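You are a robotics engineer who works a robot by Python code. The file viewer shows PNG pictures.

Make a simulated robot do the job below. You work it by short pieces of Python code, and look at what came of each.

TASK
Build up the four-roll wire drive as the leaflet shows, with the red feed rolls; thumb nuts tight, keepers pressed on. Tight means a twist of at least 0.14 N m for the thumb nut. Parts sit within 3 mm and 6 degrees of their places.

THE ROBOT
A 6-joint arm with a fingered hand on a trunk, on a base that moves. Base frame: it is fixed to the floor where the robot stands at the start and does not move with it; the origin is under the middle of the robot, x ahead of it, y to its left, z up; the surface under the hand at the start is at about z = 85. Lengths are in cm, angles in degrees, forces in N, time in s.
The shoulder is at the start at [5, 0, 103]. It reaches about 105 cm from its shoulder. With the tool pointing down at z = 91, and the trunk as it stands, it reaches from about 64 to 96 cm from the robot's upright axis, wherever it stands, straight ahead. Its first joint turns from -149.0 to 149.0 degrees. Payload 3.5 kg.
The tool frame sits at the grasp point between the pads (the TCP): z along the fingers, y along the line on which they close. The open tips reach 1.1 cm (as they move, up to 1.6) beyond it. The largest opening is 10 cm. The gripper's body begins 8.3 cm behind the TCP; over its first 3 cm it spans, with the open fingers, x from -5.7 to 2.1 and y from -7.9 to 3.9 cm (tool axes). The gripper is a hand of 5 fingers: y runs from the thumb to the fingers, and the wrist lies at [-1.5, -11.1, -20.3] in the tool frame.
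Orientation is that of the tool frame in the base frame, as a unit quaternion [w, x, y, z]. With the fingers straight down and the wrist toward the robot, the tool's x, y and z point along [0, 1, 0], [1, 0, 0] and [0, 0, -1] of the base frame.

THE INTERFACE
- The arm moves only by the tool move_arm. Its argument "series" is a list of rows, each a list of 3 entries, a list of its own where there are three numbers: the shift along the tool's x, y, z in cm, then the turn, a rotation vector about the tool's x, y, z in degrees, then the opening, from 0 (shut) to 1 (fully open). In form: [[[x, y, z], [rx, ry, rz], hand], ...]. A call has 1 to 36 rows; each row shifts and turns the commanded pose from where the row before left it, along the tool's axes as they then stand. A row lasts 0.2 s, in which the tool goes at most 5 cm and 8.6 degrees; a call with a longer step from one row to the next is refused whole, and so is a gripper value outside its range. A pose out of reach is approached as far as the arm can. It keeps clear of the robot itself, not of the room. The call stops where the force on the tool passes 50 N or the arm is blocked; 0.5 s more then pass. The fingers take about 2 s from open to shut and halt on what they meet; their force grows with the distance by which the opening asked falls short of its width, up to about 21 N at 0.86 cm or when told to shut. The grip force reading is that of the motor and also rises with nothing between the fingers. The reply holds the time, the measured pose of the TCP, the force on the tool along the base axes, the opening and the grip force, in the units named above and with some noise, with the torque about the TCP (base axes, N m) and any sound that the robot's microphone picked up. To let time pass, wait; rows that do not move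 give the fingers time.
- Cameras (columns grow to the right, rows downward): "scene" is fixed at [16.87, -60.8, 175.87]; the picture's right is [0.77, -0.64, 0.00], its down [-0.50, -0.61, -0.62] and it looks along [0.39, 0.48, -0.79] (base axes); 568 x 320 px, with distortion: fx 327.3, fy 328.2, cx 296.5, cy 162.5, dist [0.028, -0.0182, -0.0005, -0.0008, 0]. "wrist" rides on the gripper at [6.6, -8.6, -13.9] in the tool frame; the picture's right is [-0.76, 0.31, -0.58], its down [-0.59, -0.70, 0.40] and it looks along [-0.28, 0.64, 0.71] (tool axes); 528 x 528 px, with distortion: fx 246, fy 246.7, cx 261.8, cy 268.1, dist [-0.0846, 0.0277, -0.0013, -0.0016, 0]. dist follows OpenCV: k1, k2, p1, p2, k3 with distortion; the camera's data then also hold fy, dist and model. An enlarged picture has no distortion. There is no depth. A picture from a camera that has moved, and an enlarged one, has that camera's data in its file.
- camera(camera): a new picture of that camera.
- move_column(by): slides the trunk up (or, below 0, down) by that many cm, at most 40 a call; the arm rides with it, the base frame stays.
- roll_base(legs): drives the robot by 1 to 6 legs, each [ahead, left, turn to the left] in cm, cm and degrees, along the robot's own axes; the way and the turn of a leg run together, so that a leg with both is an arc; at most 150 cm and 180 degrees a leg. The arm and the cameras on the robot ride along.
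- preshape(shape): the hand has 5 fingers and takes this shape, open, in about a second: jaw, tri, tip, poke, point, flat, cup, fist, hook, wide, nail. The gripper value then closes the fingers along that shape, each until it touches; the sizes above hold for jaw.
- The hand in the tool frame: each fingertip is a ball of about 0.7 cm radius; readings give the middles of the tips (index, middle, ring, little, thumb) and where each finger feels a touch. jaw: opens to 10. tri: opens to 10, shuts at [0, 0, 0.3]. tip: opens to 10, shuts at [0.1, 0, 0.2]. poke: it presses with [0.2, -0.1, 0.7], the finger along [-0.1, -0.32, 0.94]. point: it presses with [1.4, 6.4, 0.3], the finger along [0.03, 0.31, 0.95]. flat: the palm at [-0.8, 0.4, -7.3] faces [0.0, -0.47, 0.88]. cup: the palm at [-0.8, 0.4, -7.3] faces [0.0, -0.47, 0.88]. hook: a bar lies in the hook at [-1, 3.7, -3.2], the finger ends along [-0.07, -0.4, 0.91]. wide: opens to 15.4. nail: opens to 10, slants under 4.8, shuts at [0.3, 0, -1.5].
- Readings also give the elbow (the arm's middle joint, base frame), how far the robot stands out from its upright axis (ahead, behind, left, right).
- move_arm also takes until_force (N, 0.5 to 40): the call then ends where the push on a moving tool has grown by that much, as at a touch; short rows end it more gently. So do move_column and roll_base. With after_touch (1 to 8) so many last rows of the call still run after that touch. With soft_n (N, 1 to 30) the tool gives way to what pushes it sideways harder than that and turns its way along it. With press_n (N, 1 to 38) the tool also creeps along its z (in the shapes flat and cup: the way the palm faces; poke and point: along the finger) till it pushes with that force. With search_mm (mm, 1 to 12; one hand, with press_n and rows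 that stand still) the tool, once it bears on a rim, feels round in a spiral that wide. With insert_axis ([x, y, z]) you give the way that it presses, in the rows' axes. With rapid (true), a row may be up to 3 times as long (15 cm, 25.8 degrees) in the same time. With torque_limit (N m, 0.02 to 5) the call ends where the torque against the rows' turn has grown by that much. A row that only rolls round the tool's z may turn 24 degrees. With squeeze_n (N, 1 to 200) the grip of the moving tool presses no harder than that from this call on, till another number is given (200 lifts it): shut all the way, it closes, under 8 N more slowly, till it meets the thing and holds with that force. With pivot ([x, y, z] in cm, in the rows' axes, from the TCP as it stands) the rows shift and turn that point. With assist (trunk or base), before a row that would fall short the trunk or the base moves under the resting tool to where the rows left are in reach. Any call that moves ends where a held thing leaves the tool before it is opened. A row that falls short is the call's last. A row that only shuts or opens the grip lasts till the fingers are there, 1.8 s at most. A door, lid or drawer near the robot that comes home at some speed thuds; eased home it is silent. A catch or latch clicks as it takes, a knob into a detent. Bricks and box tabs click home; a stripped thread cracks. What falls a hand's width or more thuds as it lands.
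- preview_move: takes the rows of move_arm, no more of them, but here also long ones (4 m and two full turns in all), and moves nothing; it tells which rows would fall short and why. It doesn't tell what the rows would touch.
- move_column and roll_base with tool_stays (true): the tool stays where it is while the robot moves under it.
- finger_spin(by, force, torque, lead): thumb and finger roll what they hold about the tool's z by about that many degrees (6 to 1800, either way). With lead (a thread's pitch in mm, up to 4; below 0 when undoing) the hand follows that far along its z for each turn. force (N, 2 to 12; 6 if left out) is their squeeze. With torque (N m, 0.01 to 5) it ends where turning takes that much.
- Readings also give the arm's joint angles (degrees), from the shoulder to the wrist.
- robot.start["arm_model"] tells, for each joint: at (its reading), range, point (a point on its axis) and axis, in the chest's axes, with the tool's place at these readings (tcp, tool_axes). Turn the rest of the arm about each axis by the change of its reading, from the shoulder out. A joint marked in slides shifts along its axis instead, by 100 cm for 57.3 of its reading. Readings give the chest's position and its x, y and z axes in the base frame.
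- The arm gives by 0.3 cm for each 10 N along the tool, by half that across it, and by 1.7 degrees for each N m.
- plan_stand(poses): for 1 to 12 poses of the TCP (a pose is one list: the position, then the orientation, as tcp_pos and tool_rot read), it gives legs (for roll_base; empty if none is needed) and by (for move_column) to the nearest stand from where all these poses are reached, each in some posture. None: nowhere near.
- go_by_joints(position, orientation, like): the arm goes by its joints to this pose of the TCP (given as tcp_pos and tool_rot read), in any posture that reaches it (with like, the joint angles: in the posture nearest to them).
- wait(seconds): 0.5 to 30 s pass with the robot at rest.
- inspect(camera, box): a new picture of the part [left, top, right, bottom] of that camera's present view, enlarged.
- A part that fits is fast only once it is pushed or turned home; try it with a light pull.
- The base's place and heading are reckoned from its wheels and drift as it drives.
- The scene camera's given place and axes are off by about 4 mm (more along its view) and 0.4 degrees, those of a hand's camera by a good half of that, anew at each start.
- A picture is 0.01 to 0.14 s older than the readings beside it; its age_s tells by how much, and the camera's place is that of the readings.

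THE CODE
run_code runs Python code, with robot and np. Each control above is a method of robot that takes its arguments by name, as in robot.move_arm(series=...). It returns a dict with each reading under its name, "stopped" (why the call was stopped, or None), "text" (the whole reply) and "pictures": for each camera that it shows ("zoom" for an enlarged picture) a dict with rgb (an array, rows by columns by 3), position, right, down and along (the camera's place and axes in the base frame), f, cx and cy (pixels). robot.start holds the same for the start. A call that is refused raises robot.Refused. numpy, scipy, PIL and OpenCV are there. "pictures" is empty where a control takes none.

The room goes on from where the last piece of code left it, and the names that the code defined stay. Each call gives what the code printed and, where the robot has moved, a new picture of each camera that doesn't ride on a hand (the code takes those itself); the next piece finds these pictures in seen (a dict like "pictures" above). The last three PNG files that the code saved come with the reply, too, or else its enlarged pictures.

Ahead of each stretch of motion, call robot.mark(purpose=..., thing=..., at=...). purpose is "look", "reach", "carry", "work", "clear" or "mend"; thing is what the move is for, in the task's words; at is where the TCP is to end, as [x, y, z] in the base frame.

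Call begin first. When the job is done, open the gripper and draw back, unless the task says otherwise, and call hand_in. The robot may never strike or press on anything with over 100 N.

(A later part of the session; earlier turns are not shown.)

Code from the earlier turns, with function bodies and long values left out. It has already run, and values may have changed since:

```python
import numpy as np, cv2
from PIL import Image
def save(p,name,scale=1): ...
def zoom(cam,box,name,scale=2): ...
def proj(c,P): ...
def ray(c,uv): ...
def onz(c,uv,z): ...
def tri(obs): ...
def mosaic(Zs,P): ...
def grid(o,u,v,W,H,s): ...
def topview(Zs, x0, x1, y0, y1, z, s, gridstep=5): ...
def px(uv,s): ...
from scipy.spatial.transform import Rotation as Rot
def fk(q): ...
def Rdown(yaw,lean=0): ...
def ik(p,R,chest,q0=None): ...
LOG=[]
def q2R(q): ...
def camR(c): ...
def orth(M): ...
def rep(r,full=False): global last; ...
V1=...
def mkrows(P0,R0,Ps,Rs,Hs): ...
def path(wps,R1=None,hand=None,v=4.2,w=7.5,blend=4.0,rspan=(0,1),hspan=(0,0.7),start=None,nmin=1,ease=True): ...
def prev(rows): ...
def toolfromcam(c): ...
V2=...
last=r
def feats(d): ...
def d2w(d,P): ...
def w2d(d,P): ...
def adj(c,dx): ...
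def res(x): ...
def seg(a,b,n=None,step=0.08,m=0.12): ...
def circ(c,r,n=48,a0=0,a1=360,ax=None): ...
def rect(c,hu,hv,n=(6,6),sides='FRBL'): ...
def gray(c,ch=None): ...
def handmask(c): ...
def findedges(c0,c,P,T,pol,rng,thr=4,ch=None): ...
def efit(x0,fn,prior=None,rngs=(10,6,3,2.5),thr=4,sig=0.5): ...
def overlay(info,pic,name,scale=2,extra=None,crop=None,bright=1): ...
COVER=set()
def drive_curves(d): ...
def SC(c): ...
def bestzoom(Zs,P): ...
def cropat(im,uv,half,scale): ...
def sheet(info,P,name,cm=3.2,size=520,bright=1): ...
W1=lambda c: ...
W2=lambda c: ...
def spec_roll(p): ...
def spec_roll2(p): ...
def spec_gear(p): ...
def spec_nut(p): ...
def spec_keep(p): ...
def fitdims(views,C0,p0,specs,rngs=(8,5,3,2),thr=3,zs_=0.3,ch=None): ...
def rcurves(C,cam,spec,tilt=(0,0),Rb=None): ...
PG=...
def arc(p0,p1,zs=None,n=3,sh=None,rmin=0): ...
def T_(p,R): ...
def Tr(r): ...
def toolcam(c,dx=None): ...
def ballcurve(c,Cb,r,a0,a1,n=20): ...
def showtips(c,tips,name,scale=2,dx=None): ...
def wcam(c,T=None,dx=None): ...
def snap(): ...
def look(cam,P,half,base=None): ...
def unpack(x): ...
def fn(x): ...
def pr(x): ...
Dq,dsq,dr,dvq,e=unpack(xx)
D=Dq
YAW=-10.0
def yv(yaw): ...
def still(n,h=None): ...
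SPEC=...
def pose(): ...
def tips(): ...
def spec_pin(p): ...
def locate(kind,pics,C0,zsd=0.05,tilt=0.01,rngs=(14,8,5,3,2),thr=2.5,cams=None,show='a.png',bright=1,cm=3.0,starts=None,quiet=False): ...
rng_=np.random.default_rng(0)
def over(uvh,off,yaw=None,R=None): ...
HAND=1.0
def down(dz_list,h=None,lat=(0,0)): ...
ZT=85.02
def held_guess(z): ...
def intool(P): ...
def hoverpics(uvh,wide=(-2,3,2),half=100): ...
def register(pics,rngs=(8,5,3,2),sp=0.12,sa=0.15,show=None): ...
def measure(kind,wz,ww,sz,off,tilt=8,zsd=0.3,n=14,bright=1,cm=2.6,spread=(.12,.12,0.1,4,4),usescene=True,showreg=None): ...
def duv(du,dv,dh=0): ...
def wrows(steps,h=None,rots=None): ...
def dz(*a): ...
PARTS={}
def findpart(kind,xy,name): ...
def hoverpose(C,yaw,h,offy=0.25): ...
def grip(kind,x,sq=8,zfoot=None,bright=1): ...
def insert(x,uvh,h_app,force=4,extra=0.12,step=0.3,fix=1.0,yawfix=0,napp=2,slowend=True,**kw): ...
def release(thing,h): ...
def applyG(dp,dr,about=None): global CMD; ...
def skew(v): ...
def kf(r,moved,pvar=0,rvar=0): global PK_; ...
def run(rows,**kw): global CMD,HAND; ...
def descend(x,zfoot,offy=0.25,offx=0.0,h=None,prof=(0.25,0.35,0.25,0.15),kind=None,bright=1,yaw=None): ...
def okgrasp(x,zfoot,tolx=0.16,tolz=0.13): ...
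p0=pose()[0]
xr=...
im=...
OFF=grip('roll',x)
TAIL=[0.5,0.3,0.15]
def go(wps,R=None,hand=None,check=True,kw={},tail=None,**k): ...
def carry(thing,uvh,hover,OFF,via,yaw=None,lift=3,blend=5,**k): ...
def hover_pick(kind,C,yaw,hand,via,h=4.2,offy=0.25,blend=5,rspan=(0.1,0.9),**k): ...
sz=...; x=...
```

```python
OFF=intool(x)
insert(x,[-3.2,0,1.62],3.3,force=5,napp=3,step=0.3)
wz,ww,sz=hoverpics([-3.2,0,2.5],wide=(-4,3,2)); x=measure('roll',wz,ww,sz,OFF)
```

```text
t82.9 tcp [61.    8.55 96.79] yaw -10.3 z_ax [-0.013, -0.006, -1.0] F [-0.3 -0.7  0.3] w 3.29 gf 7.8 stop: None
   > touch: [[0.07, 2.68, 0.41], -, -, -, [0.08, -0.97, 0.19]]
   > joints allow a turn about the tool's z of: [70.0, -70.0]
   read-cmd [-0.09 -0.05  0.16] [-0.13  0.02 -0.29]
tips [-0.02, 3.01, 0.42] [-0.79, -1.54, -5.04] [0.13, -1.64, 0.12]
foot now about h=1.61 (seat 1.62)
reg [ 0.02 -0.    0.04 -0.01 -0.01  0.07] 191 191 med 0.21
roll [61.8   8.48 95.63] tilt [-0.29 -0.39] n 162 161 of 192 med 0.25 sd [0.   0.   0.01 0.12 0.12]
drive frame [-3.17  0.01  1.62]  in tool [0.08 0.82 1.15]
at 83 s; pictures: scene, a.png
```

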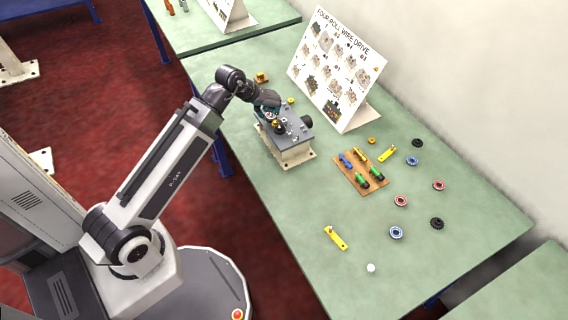

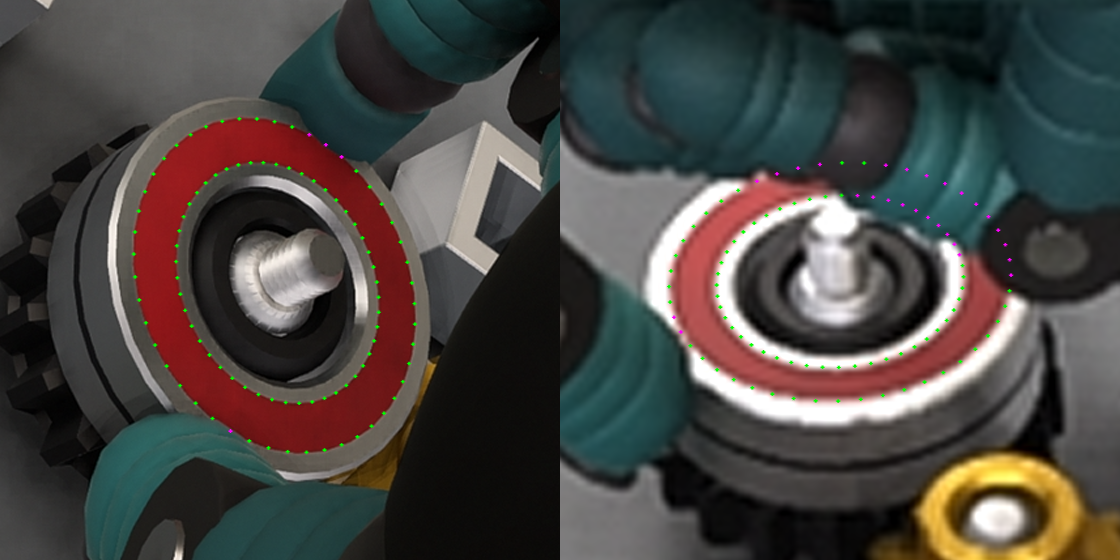

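```python
release('first red feed roll',0.57)
robot.mark(purpose='reach',thing='second red feed roll',at=hoverpose(PARTS['r2'],-10,1.15).tolist())
p0=pose()[0]
xr,cr=hover_pick('roll',PARTS['r2'],-10,0.54,[p0+[0,0,5.5],[61.5,22,100.5],[60.2,36,95]],h=3.4,offy=0.35,blend=5)
def descend(x,zfoot,offy=0.25,offx=0.03,h=None,prof=(0.25,0.35,0.25,0.15),kind=None,bright=1,yaw=None,keep=0.4):
    P0,R0=pose(); Rr=Tr(last)[:3,:3]; yw=np.degrees(np.arctan2(R0[1,1],R0[0,1])) if yaw is None else yaw; R1=Rdown(yw)
    e=Tr(last)[:3,3]-P0
    dP=x[:3]-(R1@R0.T@Rr)@np.array([offx,offy,zfoot])-Tr(last)[:3,3]+e*[1-keep,1-keep,0]
    cl=np.cumsum((0.5,0.5,0,0)); cz=np.cumsum(prof); rv=Rot.from_matrix(R0.T@R1).as_rotvec()
    run(mkrows(P0,R0,[P0+dP*[l,l,z] for l,z in zip(cl,cz)],[R0@Rot.from_rotvec(rv*l).as_matrix() for l in cl],[HAND if h is None else h]*4))
    if kind:
        c=look('wrist',x[:3]+[0,0,1.2],44,wcam(snap()))
        x,info=locate(kind,[c],x[:3],zsd=0.15,starts=np.vstack([np.zeros(5),rng_.normal(size=(10,5))*[.15,.15,0.05,0,0]]),thr=1.5,bright=bright)
    print('part in tool',intool(x)); return x
x=descend(xr,1.14,offy=0.35,kind='roll')
if okgrasp(x,1.14,0.22,0.15):
    OFF=grip('roll',x)
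    r=carry('second red feed roll',[3.2,0,1.62],4.3,OFF,[[60.3,35,96.5],[62,19,102.5]],lift=4,blend=5)
    if not r['stopped']:
        wz,ww,sz=hoverpics([3.2,0,4.5],wide=(-1,3,2),half=110); x=measure('roll',wz,ww,sz,OFF)
```

```text
t84.7 tcp [61.04  8.56 96.64] yaw -10.1 z_ax [-0.016, -0.003, -1.0] F [ 0.3  0.2 -0.1] w 5.46 gf 0.1 stop: None
   > mean force: [0.15, 0.08, 0.86]
   > joints allow a turn about the tool's z of: [70.0, -70.0]
   read-cmd [-0.04 -0.04 -0.02] [ 0.06  0.17 -0.13]
t88.2 tcp [59.47 38.55 88.32] yaw -10.0 z_ax [-0.003, -0.003, -1.0] F [ 0.6 -0.3 -0.5] w 5.25 gf 0.0 stop: None
   > joints allow a turn about the tool's z of: [60.0, -100.0]
   read-cmd [-0.13  0.04 -0.1 ] [-0.15  0.18  0.02]
tips [0.04, 3.51, 0.23] [-0.8, -1.22, -3.26] [0.02, -3.54, 0.25]
roll [59.79 38.56 85.13] tilt [-0. -0.] n 96 96 of 96 med 0.18 sd [0.01 0.01 0.01 0.01 0.01]
in tool [0.08 0.32 3.19]
t89.2 tcp [59.32 38.38 86.43] yaw -10.0 z_ax [-0.003, -0.003, -1.0] F [-0.6 -0.8  0. ] w 5.25 gf 0.1 stop: None
   > joints allow a turn about the tool's z of: [60.0, -100.0]
   read-cmd [-0.17 -0.21  0.08] [-0.15  0.18  0.01]
roll [59.72 38.45 85.11] tilt [-0. -0.] n 96 96 of 96 med 0.22 sd [0.01 0.01 0.01 0.01 0.01]
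part in tool [0.14 0.39 1.32]
at 89 s; pictures: scene, a.png
```

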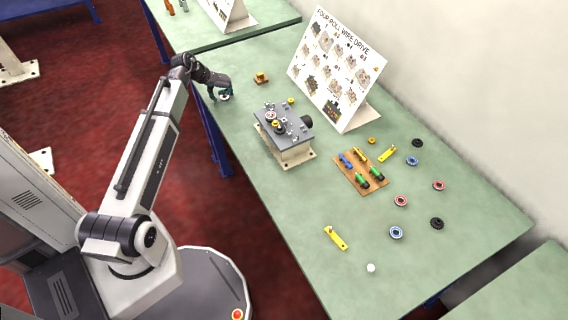

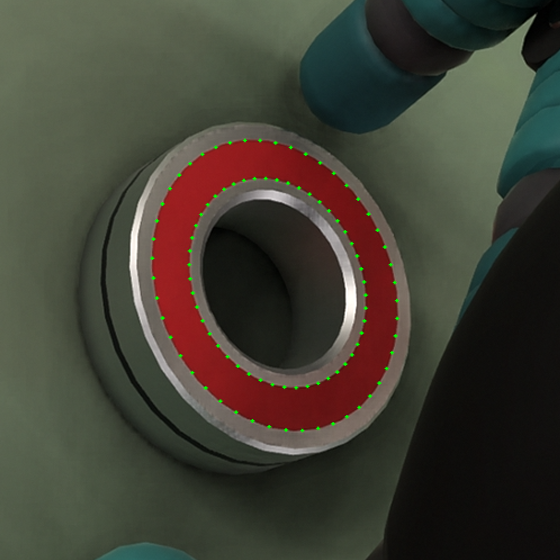

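```python
def grip(kind,x,sq=8,bright=1,pre=None):
    zf=intool(x)[2]-(pre[2] if pre is not None else 0)
    run(([[list(pre),[0,0,0],HAND]] if pre is not None else [])+still(1,0.0),squeeze_n=sq); tips()
    c=look('wrist',held_guess(1),44,wcam(snap()))
    x,info=locate(kind,[c],held_guess(zf),zsd=0.1,tilt=4,starts=np.vstack([np.zeros(5),rng_.normal(size=(10,5))*[.12,.12,0,1,1]]),thr=1.5,bright=bright,show='b.png')
    print('in tool',intool(x)); return intool(x)
OFF=grip('roll',x,pre=[0.08,0,0.2])
r=carry('second red feed roll',[3.2,0,1.62],4.3,OFF,[[60.3,35,96.5],[62,19,102.5]],lift=4,blend=5)
if not r['stopped']:
    wz,ww,sz=hoverpics([3.2,0,4.5],wide=(-1,3,2),half=110); x=measure('roll',wz,ww,sz,OFF)
```

```text
t91.9 tcp [59.35 38.47 86.2 ] yaw -10.0 z_ax [-0.003, -0.003, -1.0] F [ 0.  -0.3  0.8] w 3.17 gf 8.1 stop: None
   > touch: [[0.11, 2.17, 0.35], -, -, -, [-0.12, -1.55, 0.41]]
   > joints allow a turn about the tool's z of: [60.0, -100.0]
   read-cmd [-0.12 -0.17  0.04] [-0.14  0.17  0.  ]
tips [0.0, 2.72, 0.49] [-0.69, -1.2, -3.41] [-0.02, -1.94, 0.23]
roll [59.74 38.49 85.11] tilt [-0.17 -0.21] n 96 96 of 96 med 0.19 sd [0.01 0.01 0.01 0.13 0.13]
in tool [0.09 0.38 1.09]
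t95.7 tcp [60.15  2.2  99.3 ] yaw -10.0 z_ax [-0.003, -0.003, -1.0] F [-0.1  0.9 -0.4] w 3.23 gf 8.3 stop: None
   > touch: [[0.04, 2.3, 0.39], -, -, -, [-0.09, -1.49, 0.3]]
   > joints allow a turn about the tool's z of: [70.0, -60.0]
   read-cmd [-0.14  0.02 -0.1 ] [-0.15  0.18  0.02]
tips [-0.01, 2.59, 0.38] [-0.74, -1.45, -4.92] [-0.04, -2.01, 0.27]
reg [ 0.06 -0.1  -0.02  0.01  0.05  0.11] 313 311 med 0.16
roll [60.63  2.17 98.25] tilt [-0.58 -1.01] n 168 168 of 192 med 0.24 sd [0.   0.   0.   0.12 0.13]
drive frame [ 3.24 -0.05  4.24]  in tool [0.06 0.48 1.05]
at 96 s; pictures: scene, b.png, a.png
```

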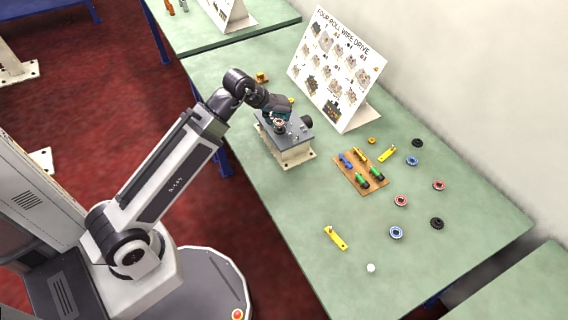

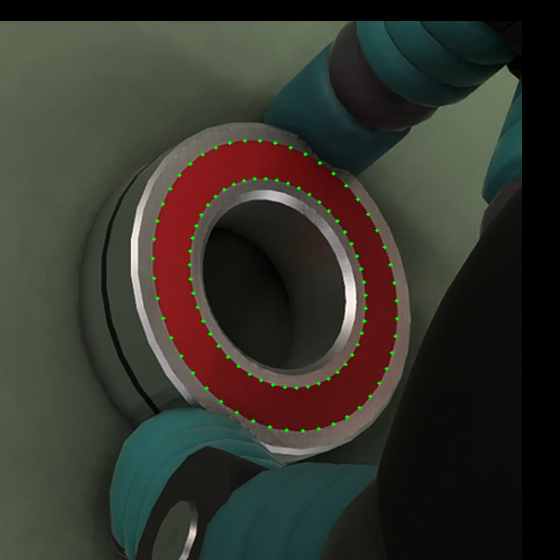

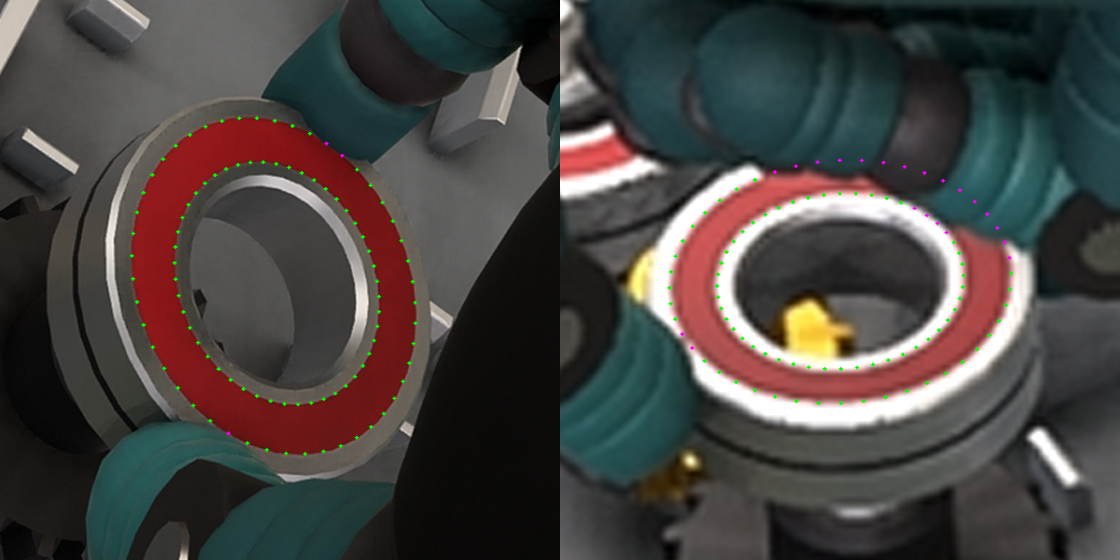

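```python
OFF=intool(x)
insert(x,[3.2,0,1.62],3.3,force=5,napp=3,step=0.3)
wz,ww,sz=hoverpics([3.2,0,2.5],wide=(-1,3,2),half=110); x=measure('roll',wz,ww,sz,OFF)
# nut model and places
def spec_nut(p): return [('far',p['rb'],p['h']-0.06,-1,80),('near',p['rb']+0.06,p['h'],-1,70),('far',p['rt'],p['h'],1,85)]
cams=[(V1['nk'],wcam(V1['nk'],dx=dvq[1])),(V2['nk'],wcam(V2['nk'],dx=dvq[2]))]
Cn,PN,inn=fitdims(cams,np.array([79.1,19.17,ZT]),dict(rb=.32,h=1.6,rt=1.2),spec_nut,zs_=0.005,ch=[1,0,-1],rngs=(12,8,5,3,2))
sheet(inn,None,'b.png',2);
```

```text
t98.2 tcp [60.24  2.18 96.76] yaw -10.1 z_ax [-0.02, 0.009, -1.0] F [-0.7 -0.2  1.2] w 3.2 gf 7.3 stop: None
   > touch: [[0.08, 2.14, 0.39], -, -, -, [-0.07, -1.4, 0.35]]
   > joints allow a turn about the tool's z of: [70.0, -60.0]
   read-cmd [-0.11 -0.01  0.1 ] [-0.07  0.16 -0.14]
tips [-0.01, 2.59, 0.38] [-0.74, -1.45, -4.92] [-0.04, -2.01, 0.27]
foot now about h=1.70 (seat 1.62)
reg [-0.01  0.03 -0.03  0.21  0.08  0.03] 206 206 med 0.16
roll [60.62  2.16 95.65] tilt [-0.38 -0.63] n 167 167 of 192 med 0.25 sd [0.   0.   0.01 0.12 0.13]
drive frame [ 3.25 -0.06  1.63]  in tool [0.04 0.4  1.1 ]
[79.09 19.12 85.02] {'rb': np.float64(0.33), 'h': np.float64(1.626), 'rt': np.float64(1.218)} 154 154 0.27
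at 98 s; pictures: scene, a.png, b.png
```

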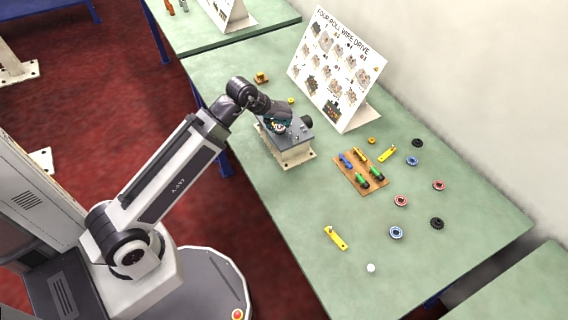

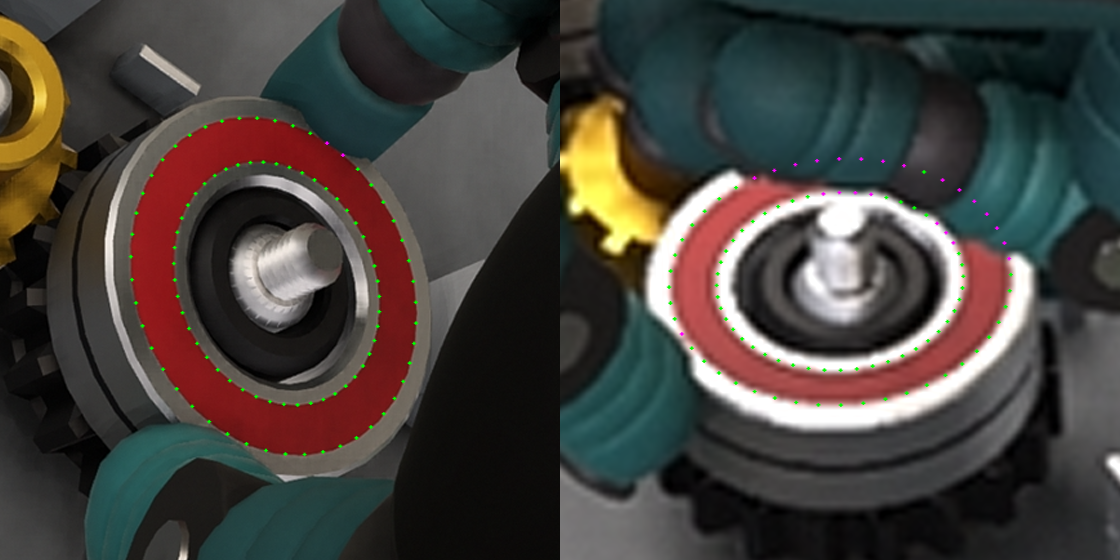

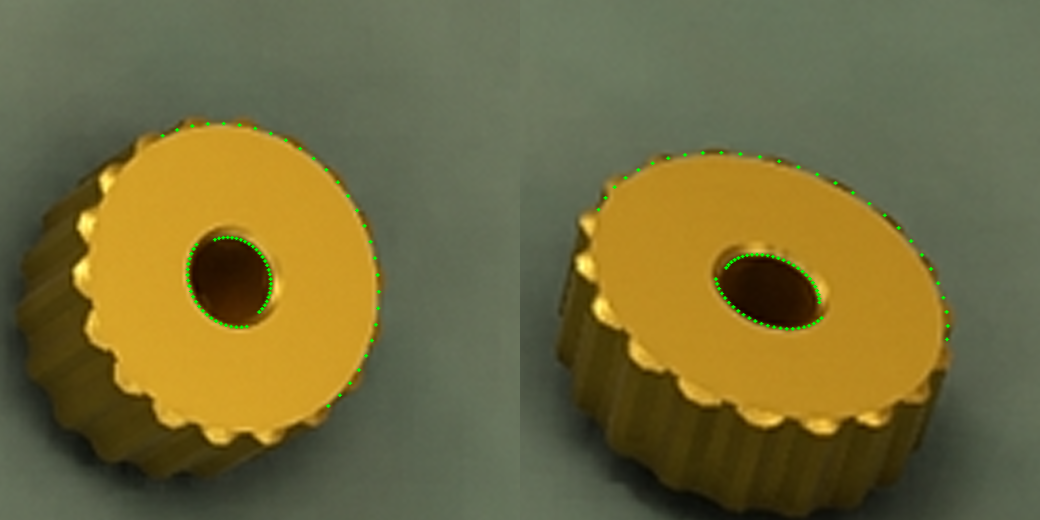

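```python
SPEC['nut']=(spec_nut(PN),[1,0,-1]); PARTS['n1']=Cn
release('second red feed roll',0.52)
robot.mark(purpose='reach',thing='first thumb nut',at=hoverpose(PARTS['n1'],-35,1.35).tolist())
p0=pose()[0]
xn,cn=hover_pick('nut',PARTS['n1'],-35,0.42,[p0+[0,0,5.5],[72,15,102],[78.5,19.2,97]],h=3.8,offy=0.25,blend=5,rspan=(0.15,0.7))
x=descend(xn,1.27,offy=0.25,kind='nut')
```

```text
t99.9 tcp [60.24  2.18 96.75] yaw -10.1 z_ax [-0.02, 0.009, -1.0] F [ 0.9  0.7 -0.3] w 5.26 gf 0.0 stop: None
   > mean force: [0.36, -0.06, 0.18]
   > joints allow a turn about the tool's z of: [70.0, -60.0]
   read-cmd [-0.1  -0.01  0.08] [-0.07  0.15 -0.13]
t103.2 tcp [78.87 19.31 88.76] yaw -35.0 z_ax [-0.006, -0.001, -1.0] F [ 0.   0.4 -0.3] w 4.22 gf 0.1 stop: None
   > joints allow a turn about the tool's z of: [60.0, -110.0]
   read-cmd [-0.    0.06 -0.06] [-0.06  0.36  0.03]
tips [0.09, 2.84, 0.36] [-0.84, -1.13, -3.12] [-0.06, -2.94, 0.3]
nut [79.05 19.14 84.83] tilt [ 0. -0.] n 76 76 of 77 med 0.38 sd [0.01 0.02 0.03 0.01 0.01]
in tool [-0.02  0.26  3.93]
t104.2 tcp [78.75 19.13 86.21] yaw -35.0 z_ax [-0.005, 0.002, -1.0] F [0.5 0.4 1.5] w 4.18 gf 0.1 stop: None
   > touch: [-, -, -, -, [0.42, -3.04, 1.14]]
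   > joints allow a turn about the tool's z of: [60.0, -110.0]
   read-cmd [-0.08 -0.11  0.06] [0.1  0.31 0.02]
nut [79.02 19.1  84.92] tilt [ 0. -0.] n 73 72 of 77 med 0.40 sd [0.01 0.02 0.03 0.01 0.01]
part in tool [0.13 0.25 1.29]
at 104 s; pictures: scene, a.png
```

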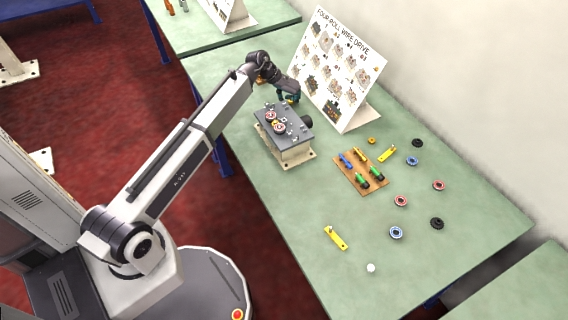

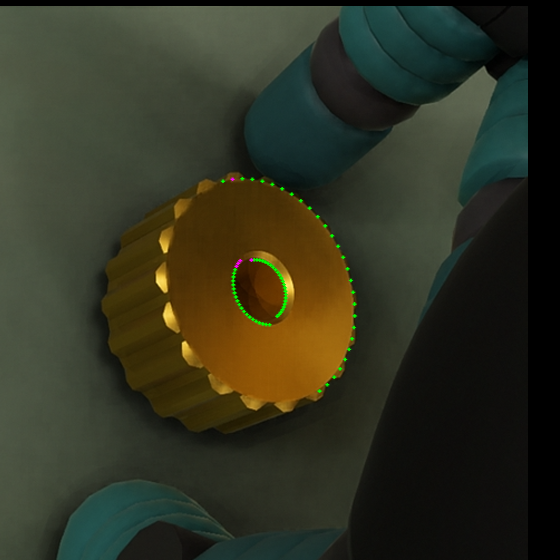

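```python
c=look('wrist',x[:3]+[0,0,1.2],44,wcam(snap()))
_ZT=ZT; ZT=last['tcp_pos'][2]-1.14
def spec_nut(p): return [('far',p['rb'],1.6-p['cb'],-1,70),('near',p['rb2'],1.6,-1,70),('far',p['rt'],1.6,1,85)]
Cn,PN,inn=fitdims([(c,wcam(c))],np.r_[x[:2]+[-0.05,0.08],ZT],dict(rb=.32,cb=0.06,rb2=0.38,rt=1.2),spec_nut,zs_=0.005,ch=[1,0,-1],rngs=(12,8,5,3,2)); ZT=_ZT
SPEC['nut']=(spec_nut(PN),[1,0,-1]); sheet(inn,None,'c.png',2)
x=np.r_[Cn,0,0]; print(intool(x))
OFF=grip('nut',x,pre=[np.clip(intool(x)[0]-0.03,-0.2,0.2),0,-0.2])
r=carry('first thumb nut',[-3.2,0,3.5],4.5,OFF,[[78.3,19.2,98],[71,14.5,103]],lift=5,blend=5,rspan=(0.35,0.85))
if not r['stopped']:
    wz,ww,sz=hoverpics([-3.2,0,4.8],wide=(-4,3,2)); x=measure('nut',wz,ww,sz,OFF)
```

```text
[78.99 19.2  85.07] {'rb': np.float64(0.349), 'cb': np.float64(0.071), 'rb2': np.float64(0.389), 'rt': np.float64(1.209)} 69 67 0.16
[0.2  0.16 1.14]
t106.1 tcp [79.01 19.28 86.14] yaw -35.0 z_ax [-0.006, -0.001, -1.0] F [ 1.2 -0.6  0.2] w 1.93 gf 8.1 stop: None
   > touch: [[0.18, 1.2, 0.36], -, -, -, [0.07, -1.22, 0.23]]
   > joints allow a turn about the tool's z of: [60.0, -110.0]
   read-cmd [ 0.09 -0.09 -0.21] [-0.06  0.35  0.02]
tips [0.13, 1.71, 0.38] [-0.8, -1.57, -3.89] [-0.04, -1.7, 0.19]
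nut [79.03 19.2  84.86] tilt [0.74 0.26] n 62 61 of 74 med 0.07 sd [0.01 0.04 0.04 0.28 0.3 ]
in tool [-0.05  0.06  1.28]
t109.0 tcp [61.85  8.55 99.92] yaw -10.1 z_ax [0.0, 0.0, -1.0] F [ 0.5  0.9 -1.2] w 1.83 gf 7.5 stop: None
   > touch: [[0.12, 1.19, 0.31], -, -, -, [0.16, -1.23, 0.3]]
   > joints allow a turn about the tool's z of: [70.0, -70.0]
   read-cmd [ 0.11 -0.01  0.13] [-0.    0.   -0.14]
tips [0.09, 1.58, 0.28] [-0.74, -1.57, -4.92] [-0.02, -1.8, 0.34]
reg [-0.01 -0.03  0.   -0.11  0.04  0.04] 176 175 med 0.12
nut [61.77  8.51 98.67] tilt [0.62 1.26] n 125 125 of 148 med 0.19 sd [0.01 0.01 0.   0.31 0.33]
drive frame [-3.21 -0.02  4.66]  in tool [-0.05 -0.07  1.25]
at 109 s; pictures: scene, c.png, b.png, a.png
```

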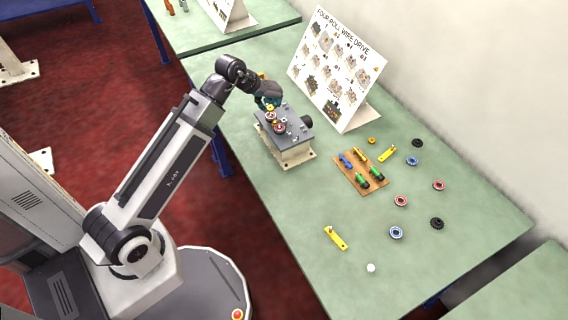

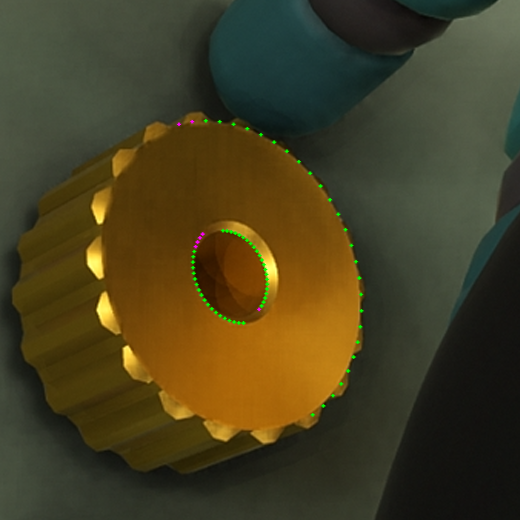

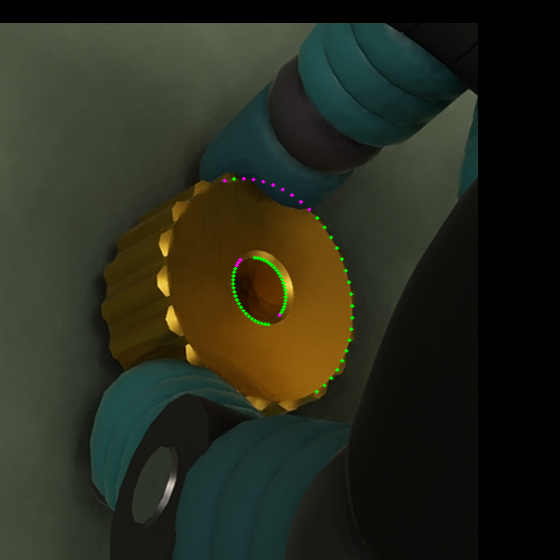

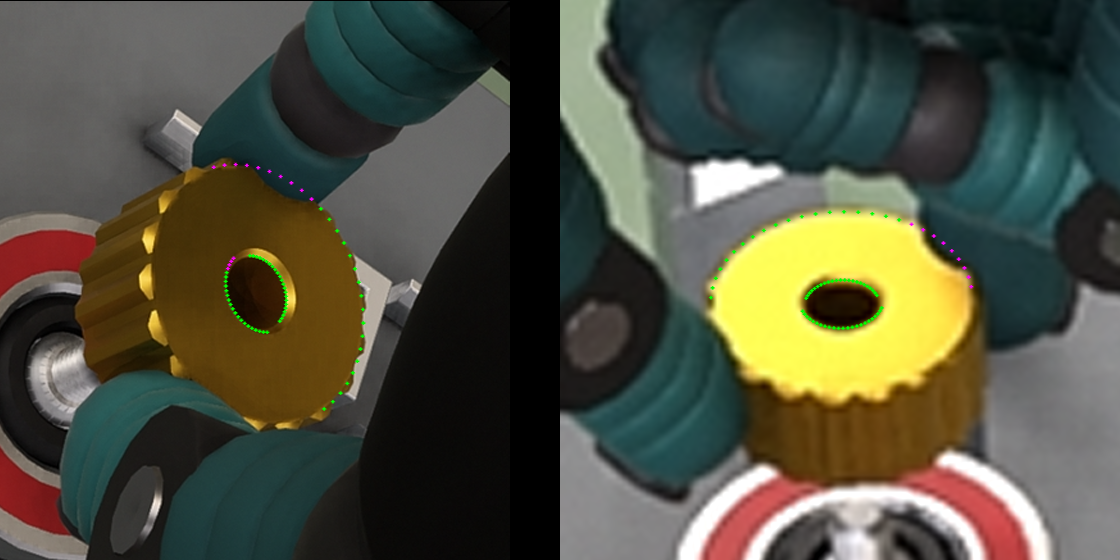

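```python
OFF=intool(x)
insert(x,[-3.2,0,2.85],3.9,force=2.5,napp=2,step=0.12,fix=0.7,extra=0,slowend=False)
wz,ww,sz=hoverpics([-3.2,0,4],wide=(-4,3,2)); x=measure('nut',wz,ww,sz,OFF)
```

```text
t111.4 tcp [61.87  8.55 98.47] yaw -10.1 z_ax [0.009, -0.011, -1.0] F [ 0.9 -1.1  0.8] w 1.83 gf 7.6 stop: stopped in row 10: the force on the tool changed by as much as was asked; the commanded pose now lies on the row's line, as far along as the tool got
   > touch: [[0.08, 1.28, 0.31], -, -, -, [0.02, -1.12, 0.31]]
   > joints allow a turn about the tool's z of: [70.0, -70.0]
   > stopped in row 10: the force on the tool changed by as much as was asked; the commanded pose now lies on the row's line, as far along as the tool got
   read-cmd [ 0.11 -0.01  0.35] [-0.17  0.36 -0.14]
tips [0.09, 1.58, 0.28] [-0.74, -1.57, -4.92] [0.05, -1.72, 0.34]
foot now about h=3.21 (seat 2.85)
reg [-0.07  0.04 -0.01 -0.01  0.09  0.11] 194 194 med 0.16
nut [61.78  8.5  97.23] tilt [-0.22  0.78] n 125 125 of 148 med 0.21 sd [0.01 0.01 0.   0.3  0.32]
drive frame [-3.2  -0.02  3.22]  in tool [-0.05 -0.1   1.24]
at 111 s; pictures: scene, a.png
```

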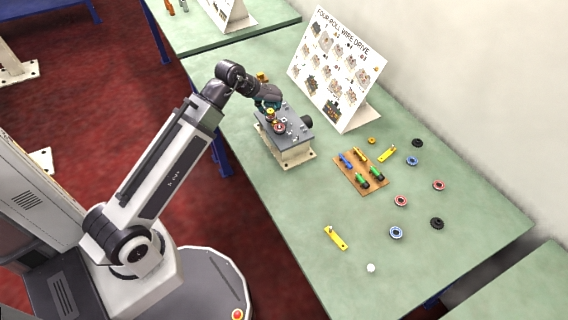

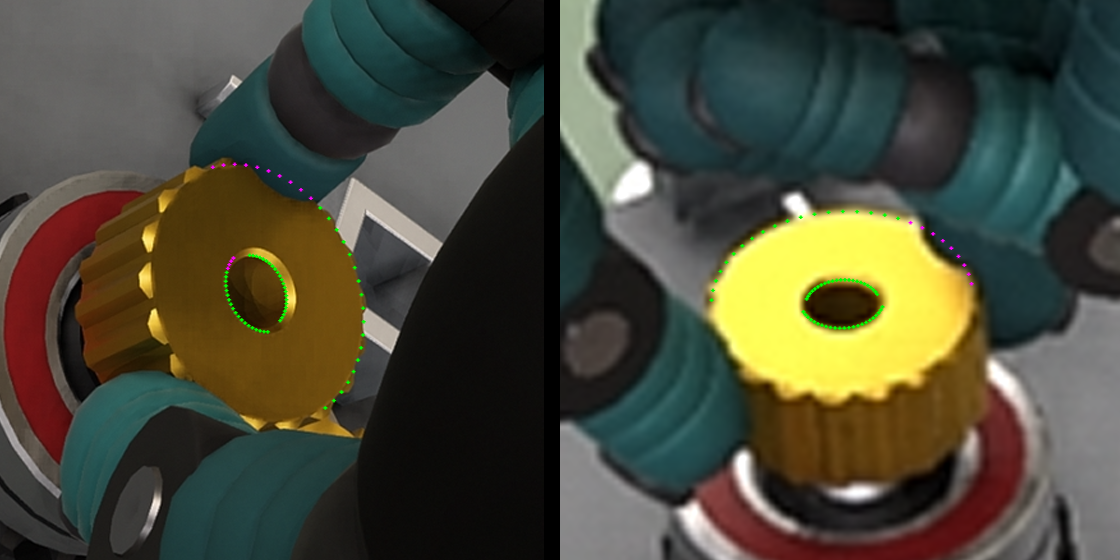

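```python
robot.mark(purpose='work',thing='first thumb nut',at=(np.array(last['tcp_pos'])-[0,0,0.4]).tolist())
r=rep(robot.finger_spin(by=720,lead=1.0,torque=0.2),True); tips()
wz,ww,sz=hoverpics([-3.2,0,4],wide=(-4,3,2)); x=measure('nut',wz,ww,sz,OFF)
```

```text
t: 147.4
tcp_pos: [61.79, 8.63, 98.13]
tool_rot: [0.007, 0.767, 0.642, 0.0]
force: [-0.5, 0.2, 1.0]
ft_torque: [0.0, 0.01, -0.02]
gripper_width: 2.43
gripper_force: 0.1
shape: tip
fingertips: [[0.8, 1.89, 0.46], [-0.81, -1.39, -3.78], [-2.26, -1.7, -4.39], [-3.28, -1.62, -5.32], [-0.78, -1.92, 0.38]]
joint angles: [-11.6, 116.6, 0.0, 2.2, -13.5, -81.3, 19.3]
elbow: [41.49, 7.63, 114.03]
trunk travel left (down, up): [-44.8, 26.2]
robot x, y, heading: [-0.08, -0.04, 0.0]
stands out: [65.7, 31.0, 31.0, 31.0]
chest position: [0.07, 0.02, 95.21]
chest axes: [[1.0, 0.0, 0.0008], [0.0, 1.0, -0.0009], [-0.0008, 0.0009, 1.0]]
fingers rolled: 720.0
strokes: 18
tips [0.8, 1.89, 0.46] [-0.81, -1.39, -3.78] [-0.78, -1.92, 0.38]
reg [-0.01 -0.05 -0.1  -0.01  0.05  0.09] 214 212 med 0.19
nut [61.77  8.49 96.98] tilt [-0.62  0.83] n 124 124 of 148 med 0.26 sd [0.01 0.01 0.01 0.38 0.3 ]
drive frame [-3.18 -0.02  2.97]  in tool [-0.13 -0.    1.15]
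at 147 s; pictures: scene, a.png
```

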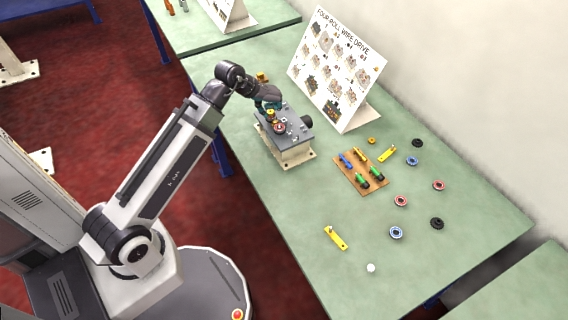

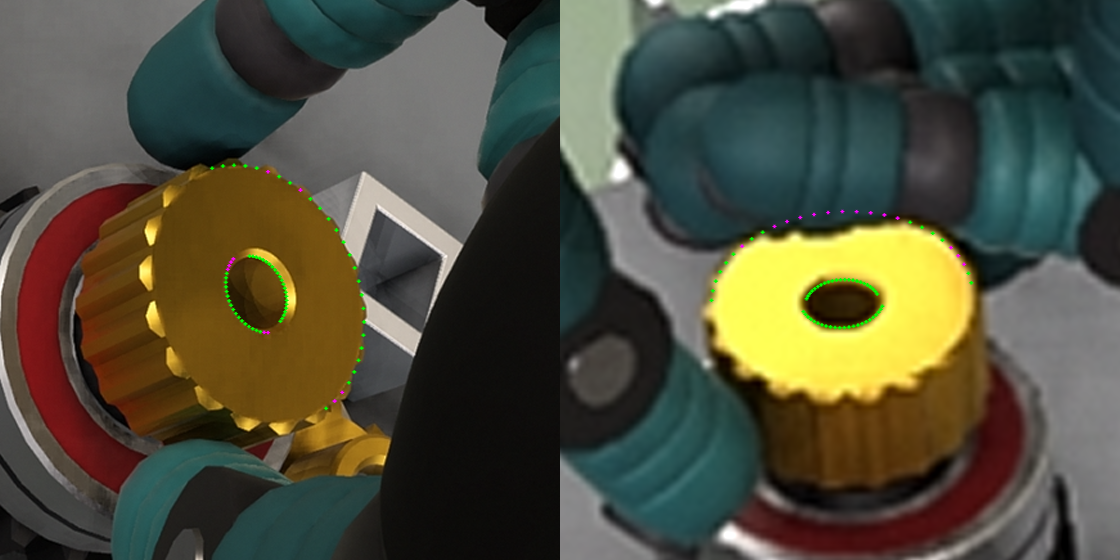

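```python
r=rep(robot.finger_spin(by=900,lead=0.4,torque=0.2),True); tips()
wz,ww,sz=hoverpics([-3.2,0,4],wide=(-4,3,2)); x=measure('nut',wz,ww,sz,OFF)
```

```text
t: 217.3
tcp_pos: [62.17, 8.48, 98.34]
tool_rot: [0.008, 0.965, 0.261, 0.014]
force: [-0.5, -0.6, 0.1]
mean force: [0.43, 0.26, -0.14]
ft_torque: [0.03, 0.0, 0.0]
gripper_width: 2.72
gripper_force: 0.1
shape: tip
fingertips: [[-0.07, 2.1, 0.33], [-0.98, -1.19, -3.29], [-2.33, -1.5, -4.08], [-3.31, -1.62, -4.92], [0.03, -2.28, 0.25]]
joint angles: [-19.2, 113.7, 0.0, 5.5, -38.0, -101.0, 67.6]
elbow: [46.13, 13.98, 114.38]
trunk travel left (down, up): [-44.8, 26.2]
robot x, y, heading: [-0.08, -0.04, 0.0]
stands out: [65.8, 31.0, 31.0, 31.0]
chest position: [0.08, 0.03, 95.21]
chest axes: [[1.0, -0.0001, 0.0007], [0.0001, 1.0, -0.001], [-0.0007, 0.001, 1.0]]
fingers rolled: 709.0
strokes: 17
tips [-0.07, 2.1, 0.33] [-0.98, -1.19, -3.29] [0.03, -2.28, 0.25]
reg [ 0.09 -0.03  0.02 -0.02 -0.12  0.24] 253 253 med 0.19
nut [61.79  8.43 96.73] tilt [ 0.24 -0.33] n 74 73 of 148 med 0.25 sd [0.01 0.01 0.01 0.26 0.44]
drive frame [-3.12  0.    2.71]  in tool [-0.4  -0.18  1.6 ]
at 217 s; pictures: scene, a.png
```

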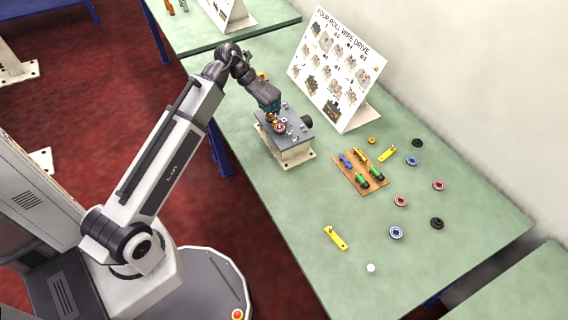

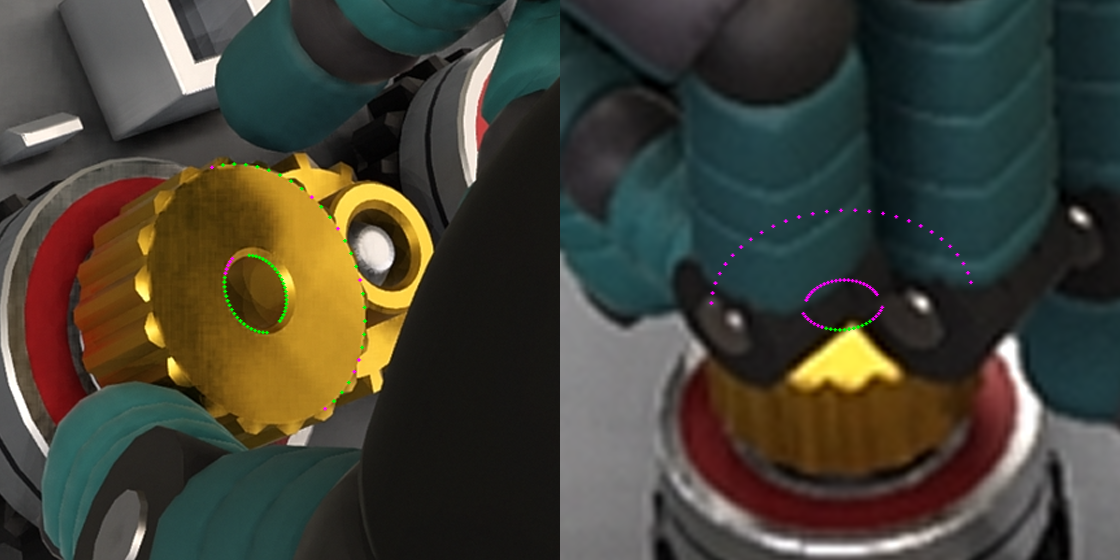

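```python
print({k:v for k,v in r.items() if k not in('pictures','text')})
print(LOG[-2]['stopped'])
```

```text
{'stopped': None, 't': 217.3, 'tcp_pos': [62.17, 8.48, 98.34], 'tool_rot': [0.008, 0.965, 0.261, 0.014], 'force': [-0.5, -0.6, 0.1], 'mean force': [0.43, 0.26, -0.14], 'ft_torque': [0.03, 0.0, 0.0], 'gripper_width': 2.72, 'gripper_force': 0.1, 'shape': 'tip', 'fingertips': [[-0.07, 2.1, 0.33], [-0.98, -1.19, -3.29], [-2.33, -1.5, -4.08], [-3.31, -1.62, -4.92], [0.03, -2.28, 0.25]], 'joint angles': [-19.2, 113.7, 0.0, 5.5, -38.0, -101.0, 67.6], 'elbow': [46.13, 13.98, 114.38], 'trunk travel left (down, up)': [-44.8, 26.2], 'robot x, y, heading': [-0.08, -0.04, 0.0], 'stands out': [65.8, 31.0, 31.0, 31.0], 'chest position': [0.08, 0.03, 95.21], 'chest axes': [[1.0, -0.0001, 0.0007], [0.0001, 1.0, -0.001], [-0.0007, 0.001, 1.0]], 'fingers rolled': 709.0, 'strokes': 17}
None
at 217 s; pictures: none, as the robot has not moved
```

```python
CMD=Tr(last); PK_=np.diag([.12]*3+[.3]*3)**2; HAND=0.28
t=over([-3.2,0,2.82],[0.03,0.0,1.36],5)
go([t],Rdown(5),hand=0.36,hspan=(0,0.2),nmin=8,w=8); tips()
wz,ww,sz=hoverpics([-3.2,0,4],wide=(-4,3,2)); x=measure('nut',wz,ww,sz,[0.03,0,1.36]); print(last['ft_torque'])
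```

```text
t219.8 tcp [61.86  8.35 98.29] yaw 4.8 z_ax [-0.001, -0.004, -1.0] F [-0.7  0.4 -0.4] w 3.34 gf 0.1 stop: None
   > joints allow a turn about the tool's z of: [80.0, -50.0]
   read-cmd [ 0.06 -0.12  0.1 ] [-0.25  0.07 -0.22]
tips [0.01, 2.51, 0.35] [-0.9, -1.11, -3.16] [0.0, -2.55, 0.37]
reg [-0.09 -0.06  0.   -0.16  0.13  0.04] 189 189 med 0.21
nut [61.78  8.5  96.84] tilt [0.14 0.56] n 121 120 of 148 med 0.25 sd [0.01 0.01 0.01 0.35 0.24]
drive frame [-3.2  -0.01  2.83]  in tool [ 0.17 -0.06  1.44]
[0.01, -0.01, -0.01]
at 220 s; pictures: scene, a.png
```

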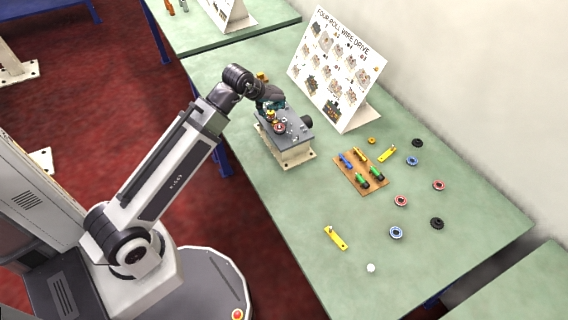

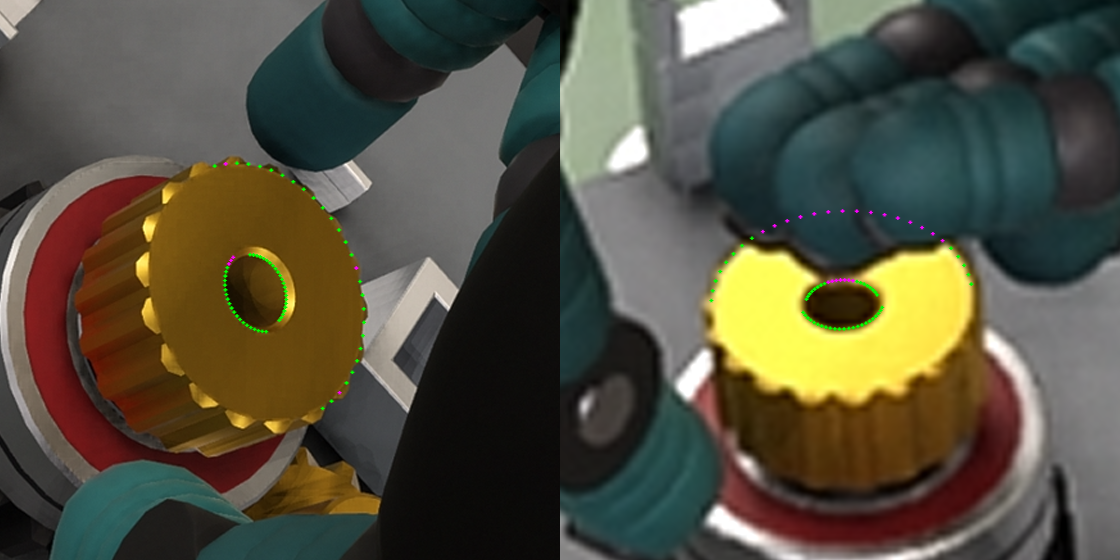

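```python
run([[[0.13,0,0.1],[0,0,0],HAND]]+still(1,0.0)+still(2,0.0),squeeze_n=20); tips(); print(last['ft_torque'])
c0=look('wrist',held_guess(0.5),44,wcam(snap()))
r=run([[[0,0,0],[0,0,2.0],0.0] for i in range(8)],torque_limit=0.22); tips(); print(last['ft_torque'])
c1=look('wrist',held_guess(0.5),44,wcam(snap()))
def nutview(c,uvh=(-3.2,0,4.42),s=120,half=2):
    P=grid(d2w(D,[uvh[0]-half,uvh[1]+half,uvh[2]]),duv(1,0),duv(0,-1),2*half,2*half,s); cc=wcam(c); return mosaic([cc],P)
Image.fromarray(np.hstack([nutview(c) for c in (wz,c0,c1)])).save('a.png')
```

```text
t221.9 tcp [61.59  8.42 98.13] yaw 4.6 z_ax [-0.001, -0.004, -1.0] F [-1.5 -1.6 -0.3] w 2.11 gf 19.9 stop: None
   > mean force: [-1.3, -0.68, 0.18]
   > touch: [[0.22, 1.3, 0.38], -, -, -, [0.02, -1.11, 0.24]]
   > joints allow a turn about the tool's z of: [80.0, -50.0]
   read-cmd [-0.2  -0.18  0.04] [-0.25  0.07 -0.38]
tips [0.12, 1.63, 0.33] [-0.75, -1.6, -4.36] [-0.07, -1.61, 0.17]
[-0.05, -0.06, -0.06]
t224.0 tcp [61.58  8.51 98.09] yaw -11.0 z_ax [-0.001, 0.002, -1.0] F [-0.2 -0.9 -0.1] w 2.07 gf 20.1 stop: None
   > touch: [[0.22, 1.26, 0.3], -, -, -, [-0.19, -1.11, 0.16]]
   > joints allow a turn about the tool's z of: [70.0, -70.0]
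   read-cmd [-0.21 -0.09 -0.  ] [0.09 0.07 0.04]
tips [0.38, 1.64, 0.42] [-0.87, -1.52, -4.87] [-0.25, -1.57, 0.25]
[0.01, -0.03, 0.11]
at 224 s; pictures: scene, a.png
```

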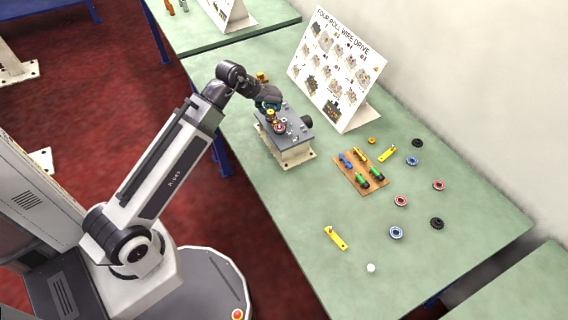

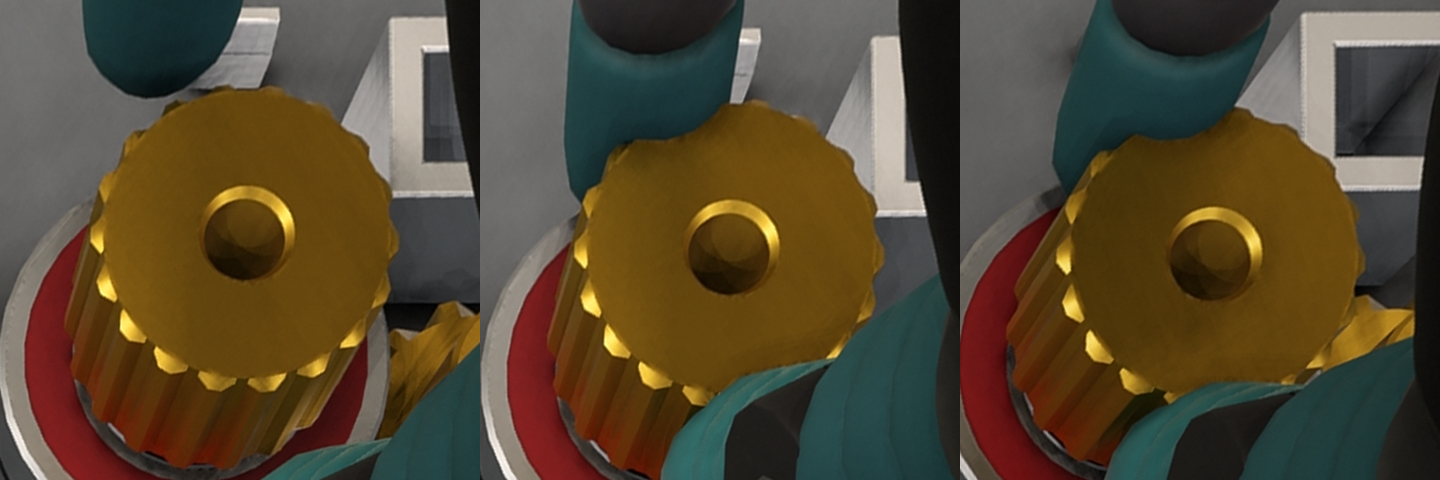

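```python
cs=[c1]
for i in range(3):
    r=run([[[0,0,0],[0,0,2.0],0.0] for i in range(4)]+still(2,0.0),torque_limit=0.15); tips(); print('torque',last['ft_torque'])
    cs.append(look('wrist',held_guess(0.5),44,wcam(snap())))
    if r['stopped'] or last['ft_torque'][2]>=0.2: break
Image.fromarray(np.hstack([nutview(c,s=100) for c in cs])).save('a.png')
```

```text
t226.1 tcp [62.23  8.62 98.13] yaw -19.1 z_ax [0.005, 0.003, -1.0] F [13.8  2.6  0. ] w 1.04 gf 20.1 stop: None
   > mean force: [11.87, 1.59, -0.1]
   > touch: [[0.29, 0.9, 0.03], -, -, -, -]
   > joints allow a turn about the tool's z of: [60.0, -80.0]
   read-cmd [0.44 0.02 0.04] [ 0.2  -0.28 -0.12]
tips [0.18, 1.14, 0.35] [-0.87, -1.52, -4.87] [1.08, 0.79, -0.69]
torque [0.02, 0.02, 0.02]
t227.4 tcp [62.39  8.59 98.06] yaw -27.1 z_ax [0.002, 0.001, -1.0] F [14.8  2.2 -0.5] w 0.21 gf 19.9 stop: None
   > mean force: [14.42, 2.04, -0.02]
   > touch: [[0.23, 0.72, 0.18], -, -, -, -]
   > joints allow a turn about the tool's z of: [50.0, -90.0]
   read-cmd [ 0.6  -0.01 -0.03] [ 0.06 -0.1  -0.07]
tips [0.18, 1.14, 0.35] [-0.87, -1.52, -4.87] [1.03, 1.02, -0.49]
torque [0.02, -0.02, 0.05]
t228.8 tcp [62.56  8.7  98.07] yaw -33.5 z_ax [0.004, 0.002, -1.0] F [ 9.4 -0.3 -3.1] w 0.37 gf 19.7 stop: stopped in row 5: the held thing left the tool; the commanded pose is now the measured one
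   > touch: [[0.3, 0.76, 0.08], -, -, -, -]
   > joints allow a turn about the tool's z of: [50.0, -90.0]
   > stopped in row 5: the held thing left the tool; the commanded pose is now the measured one
tips [0.15, 0.92, 0.2] [-0.87, -1.52, -4.87] [0.99, 0.84, -0.53]
torque [0.01, 0.0, 0.04]
at 229 s; pictures: scene, a.png
```

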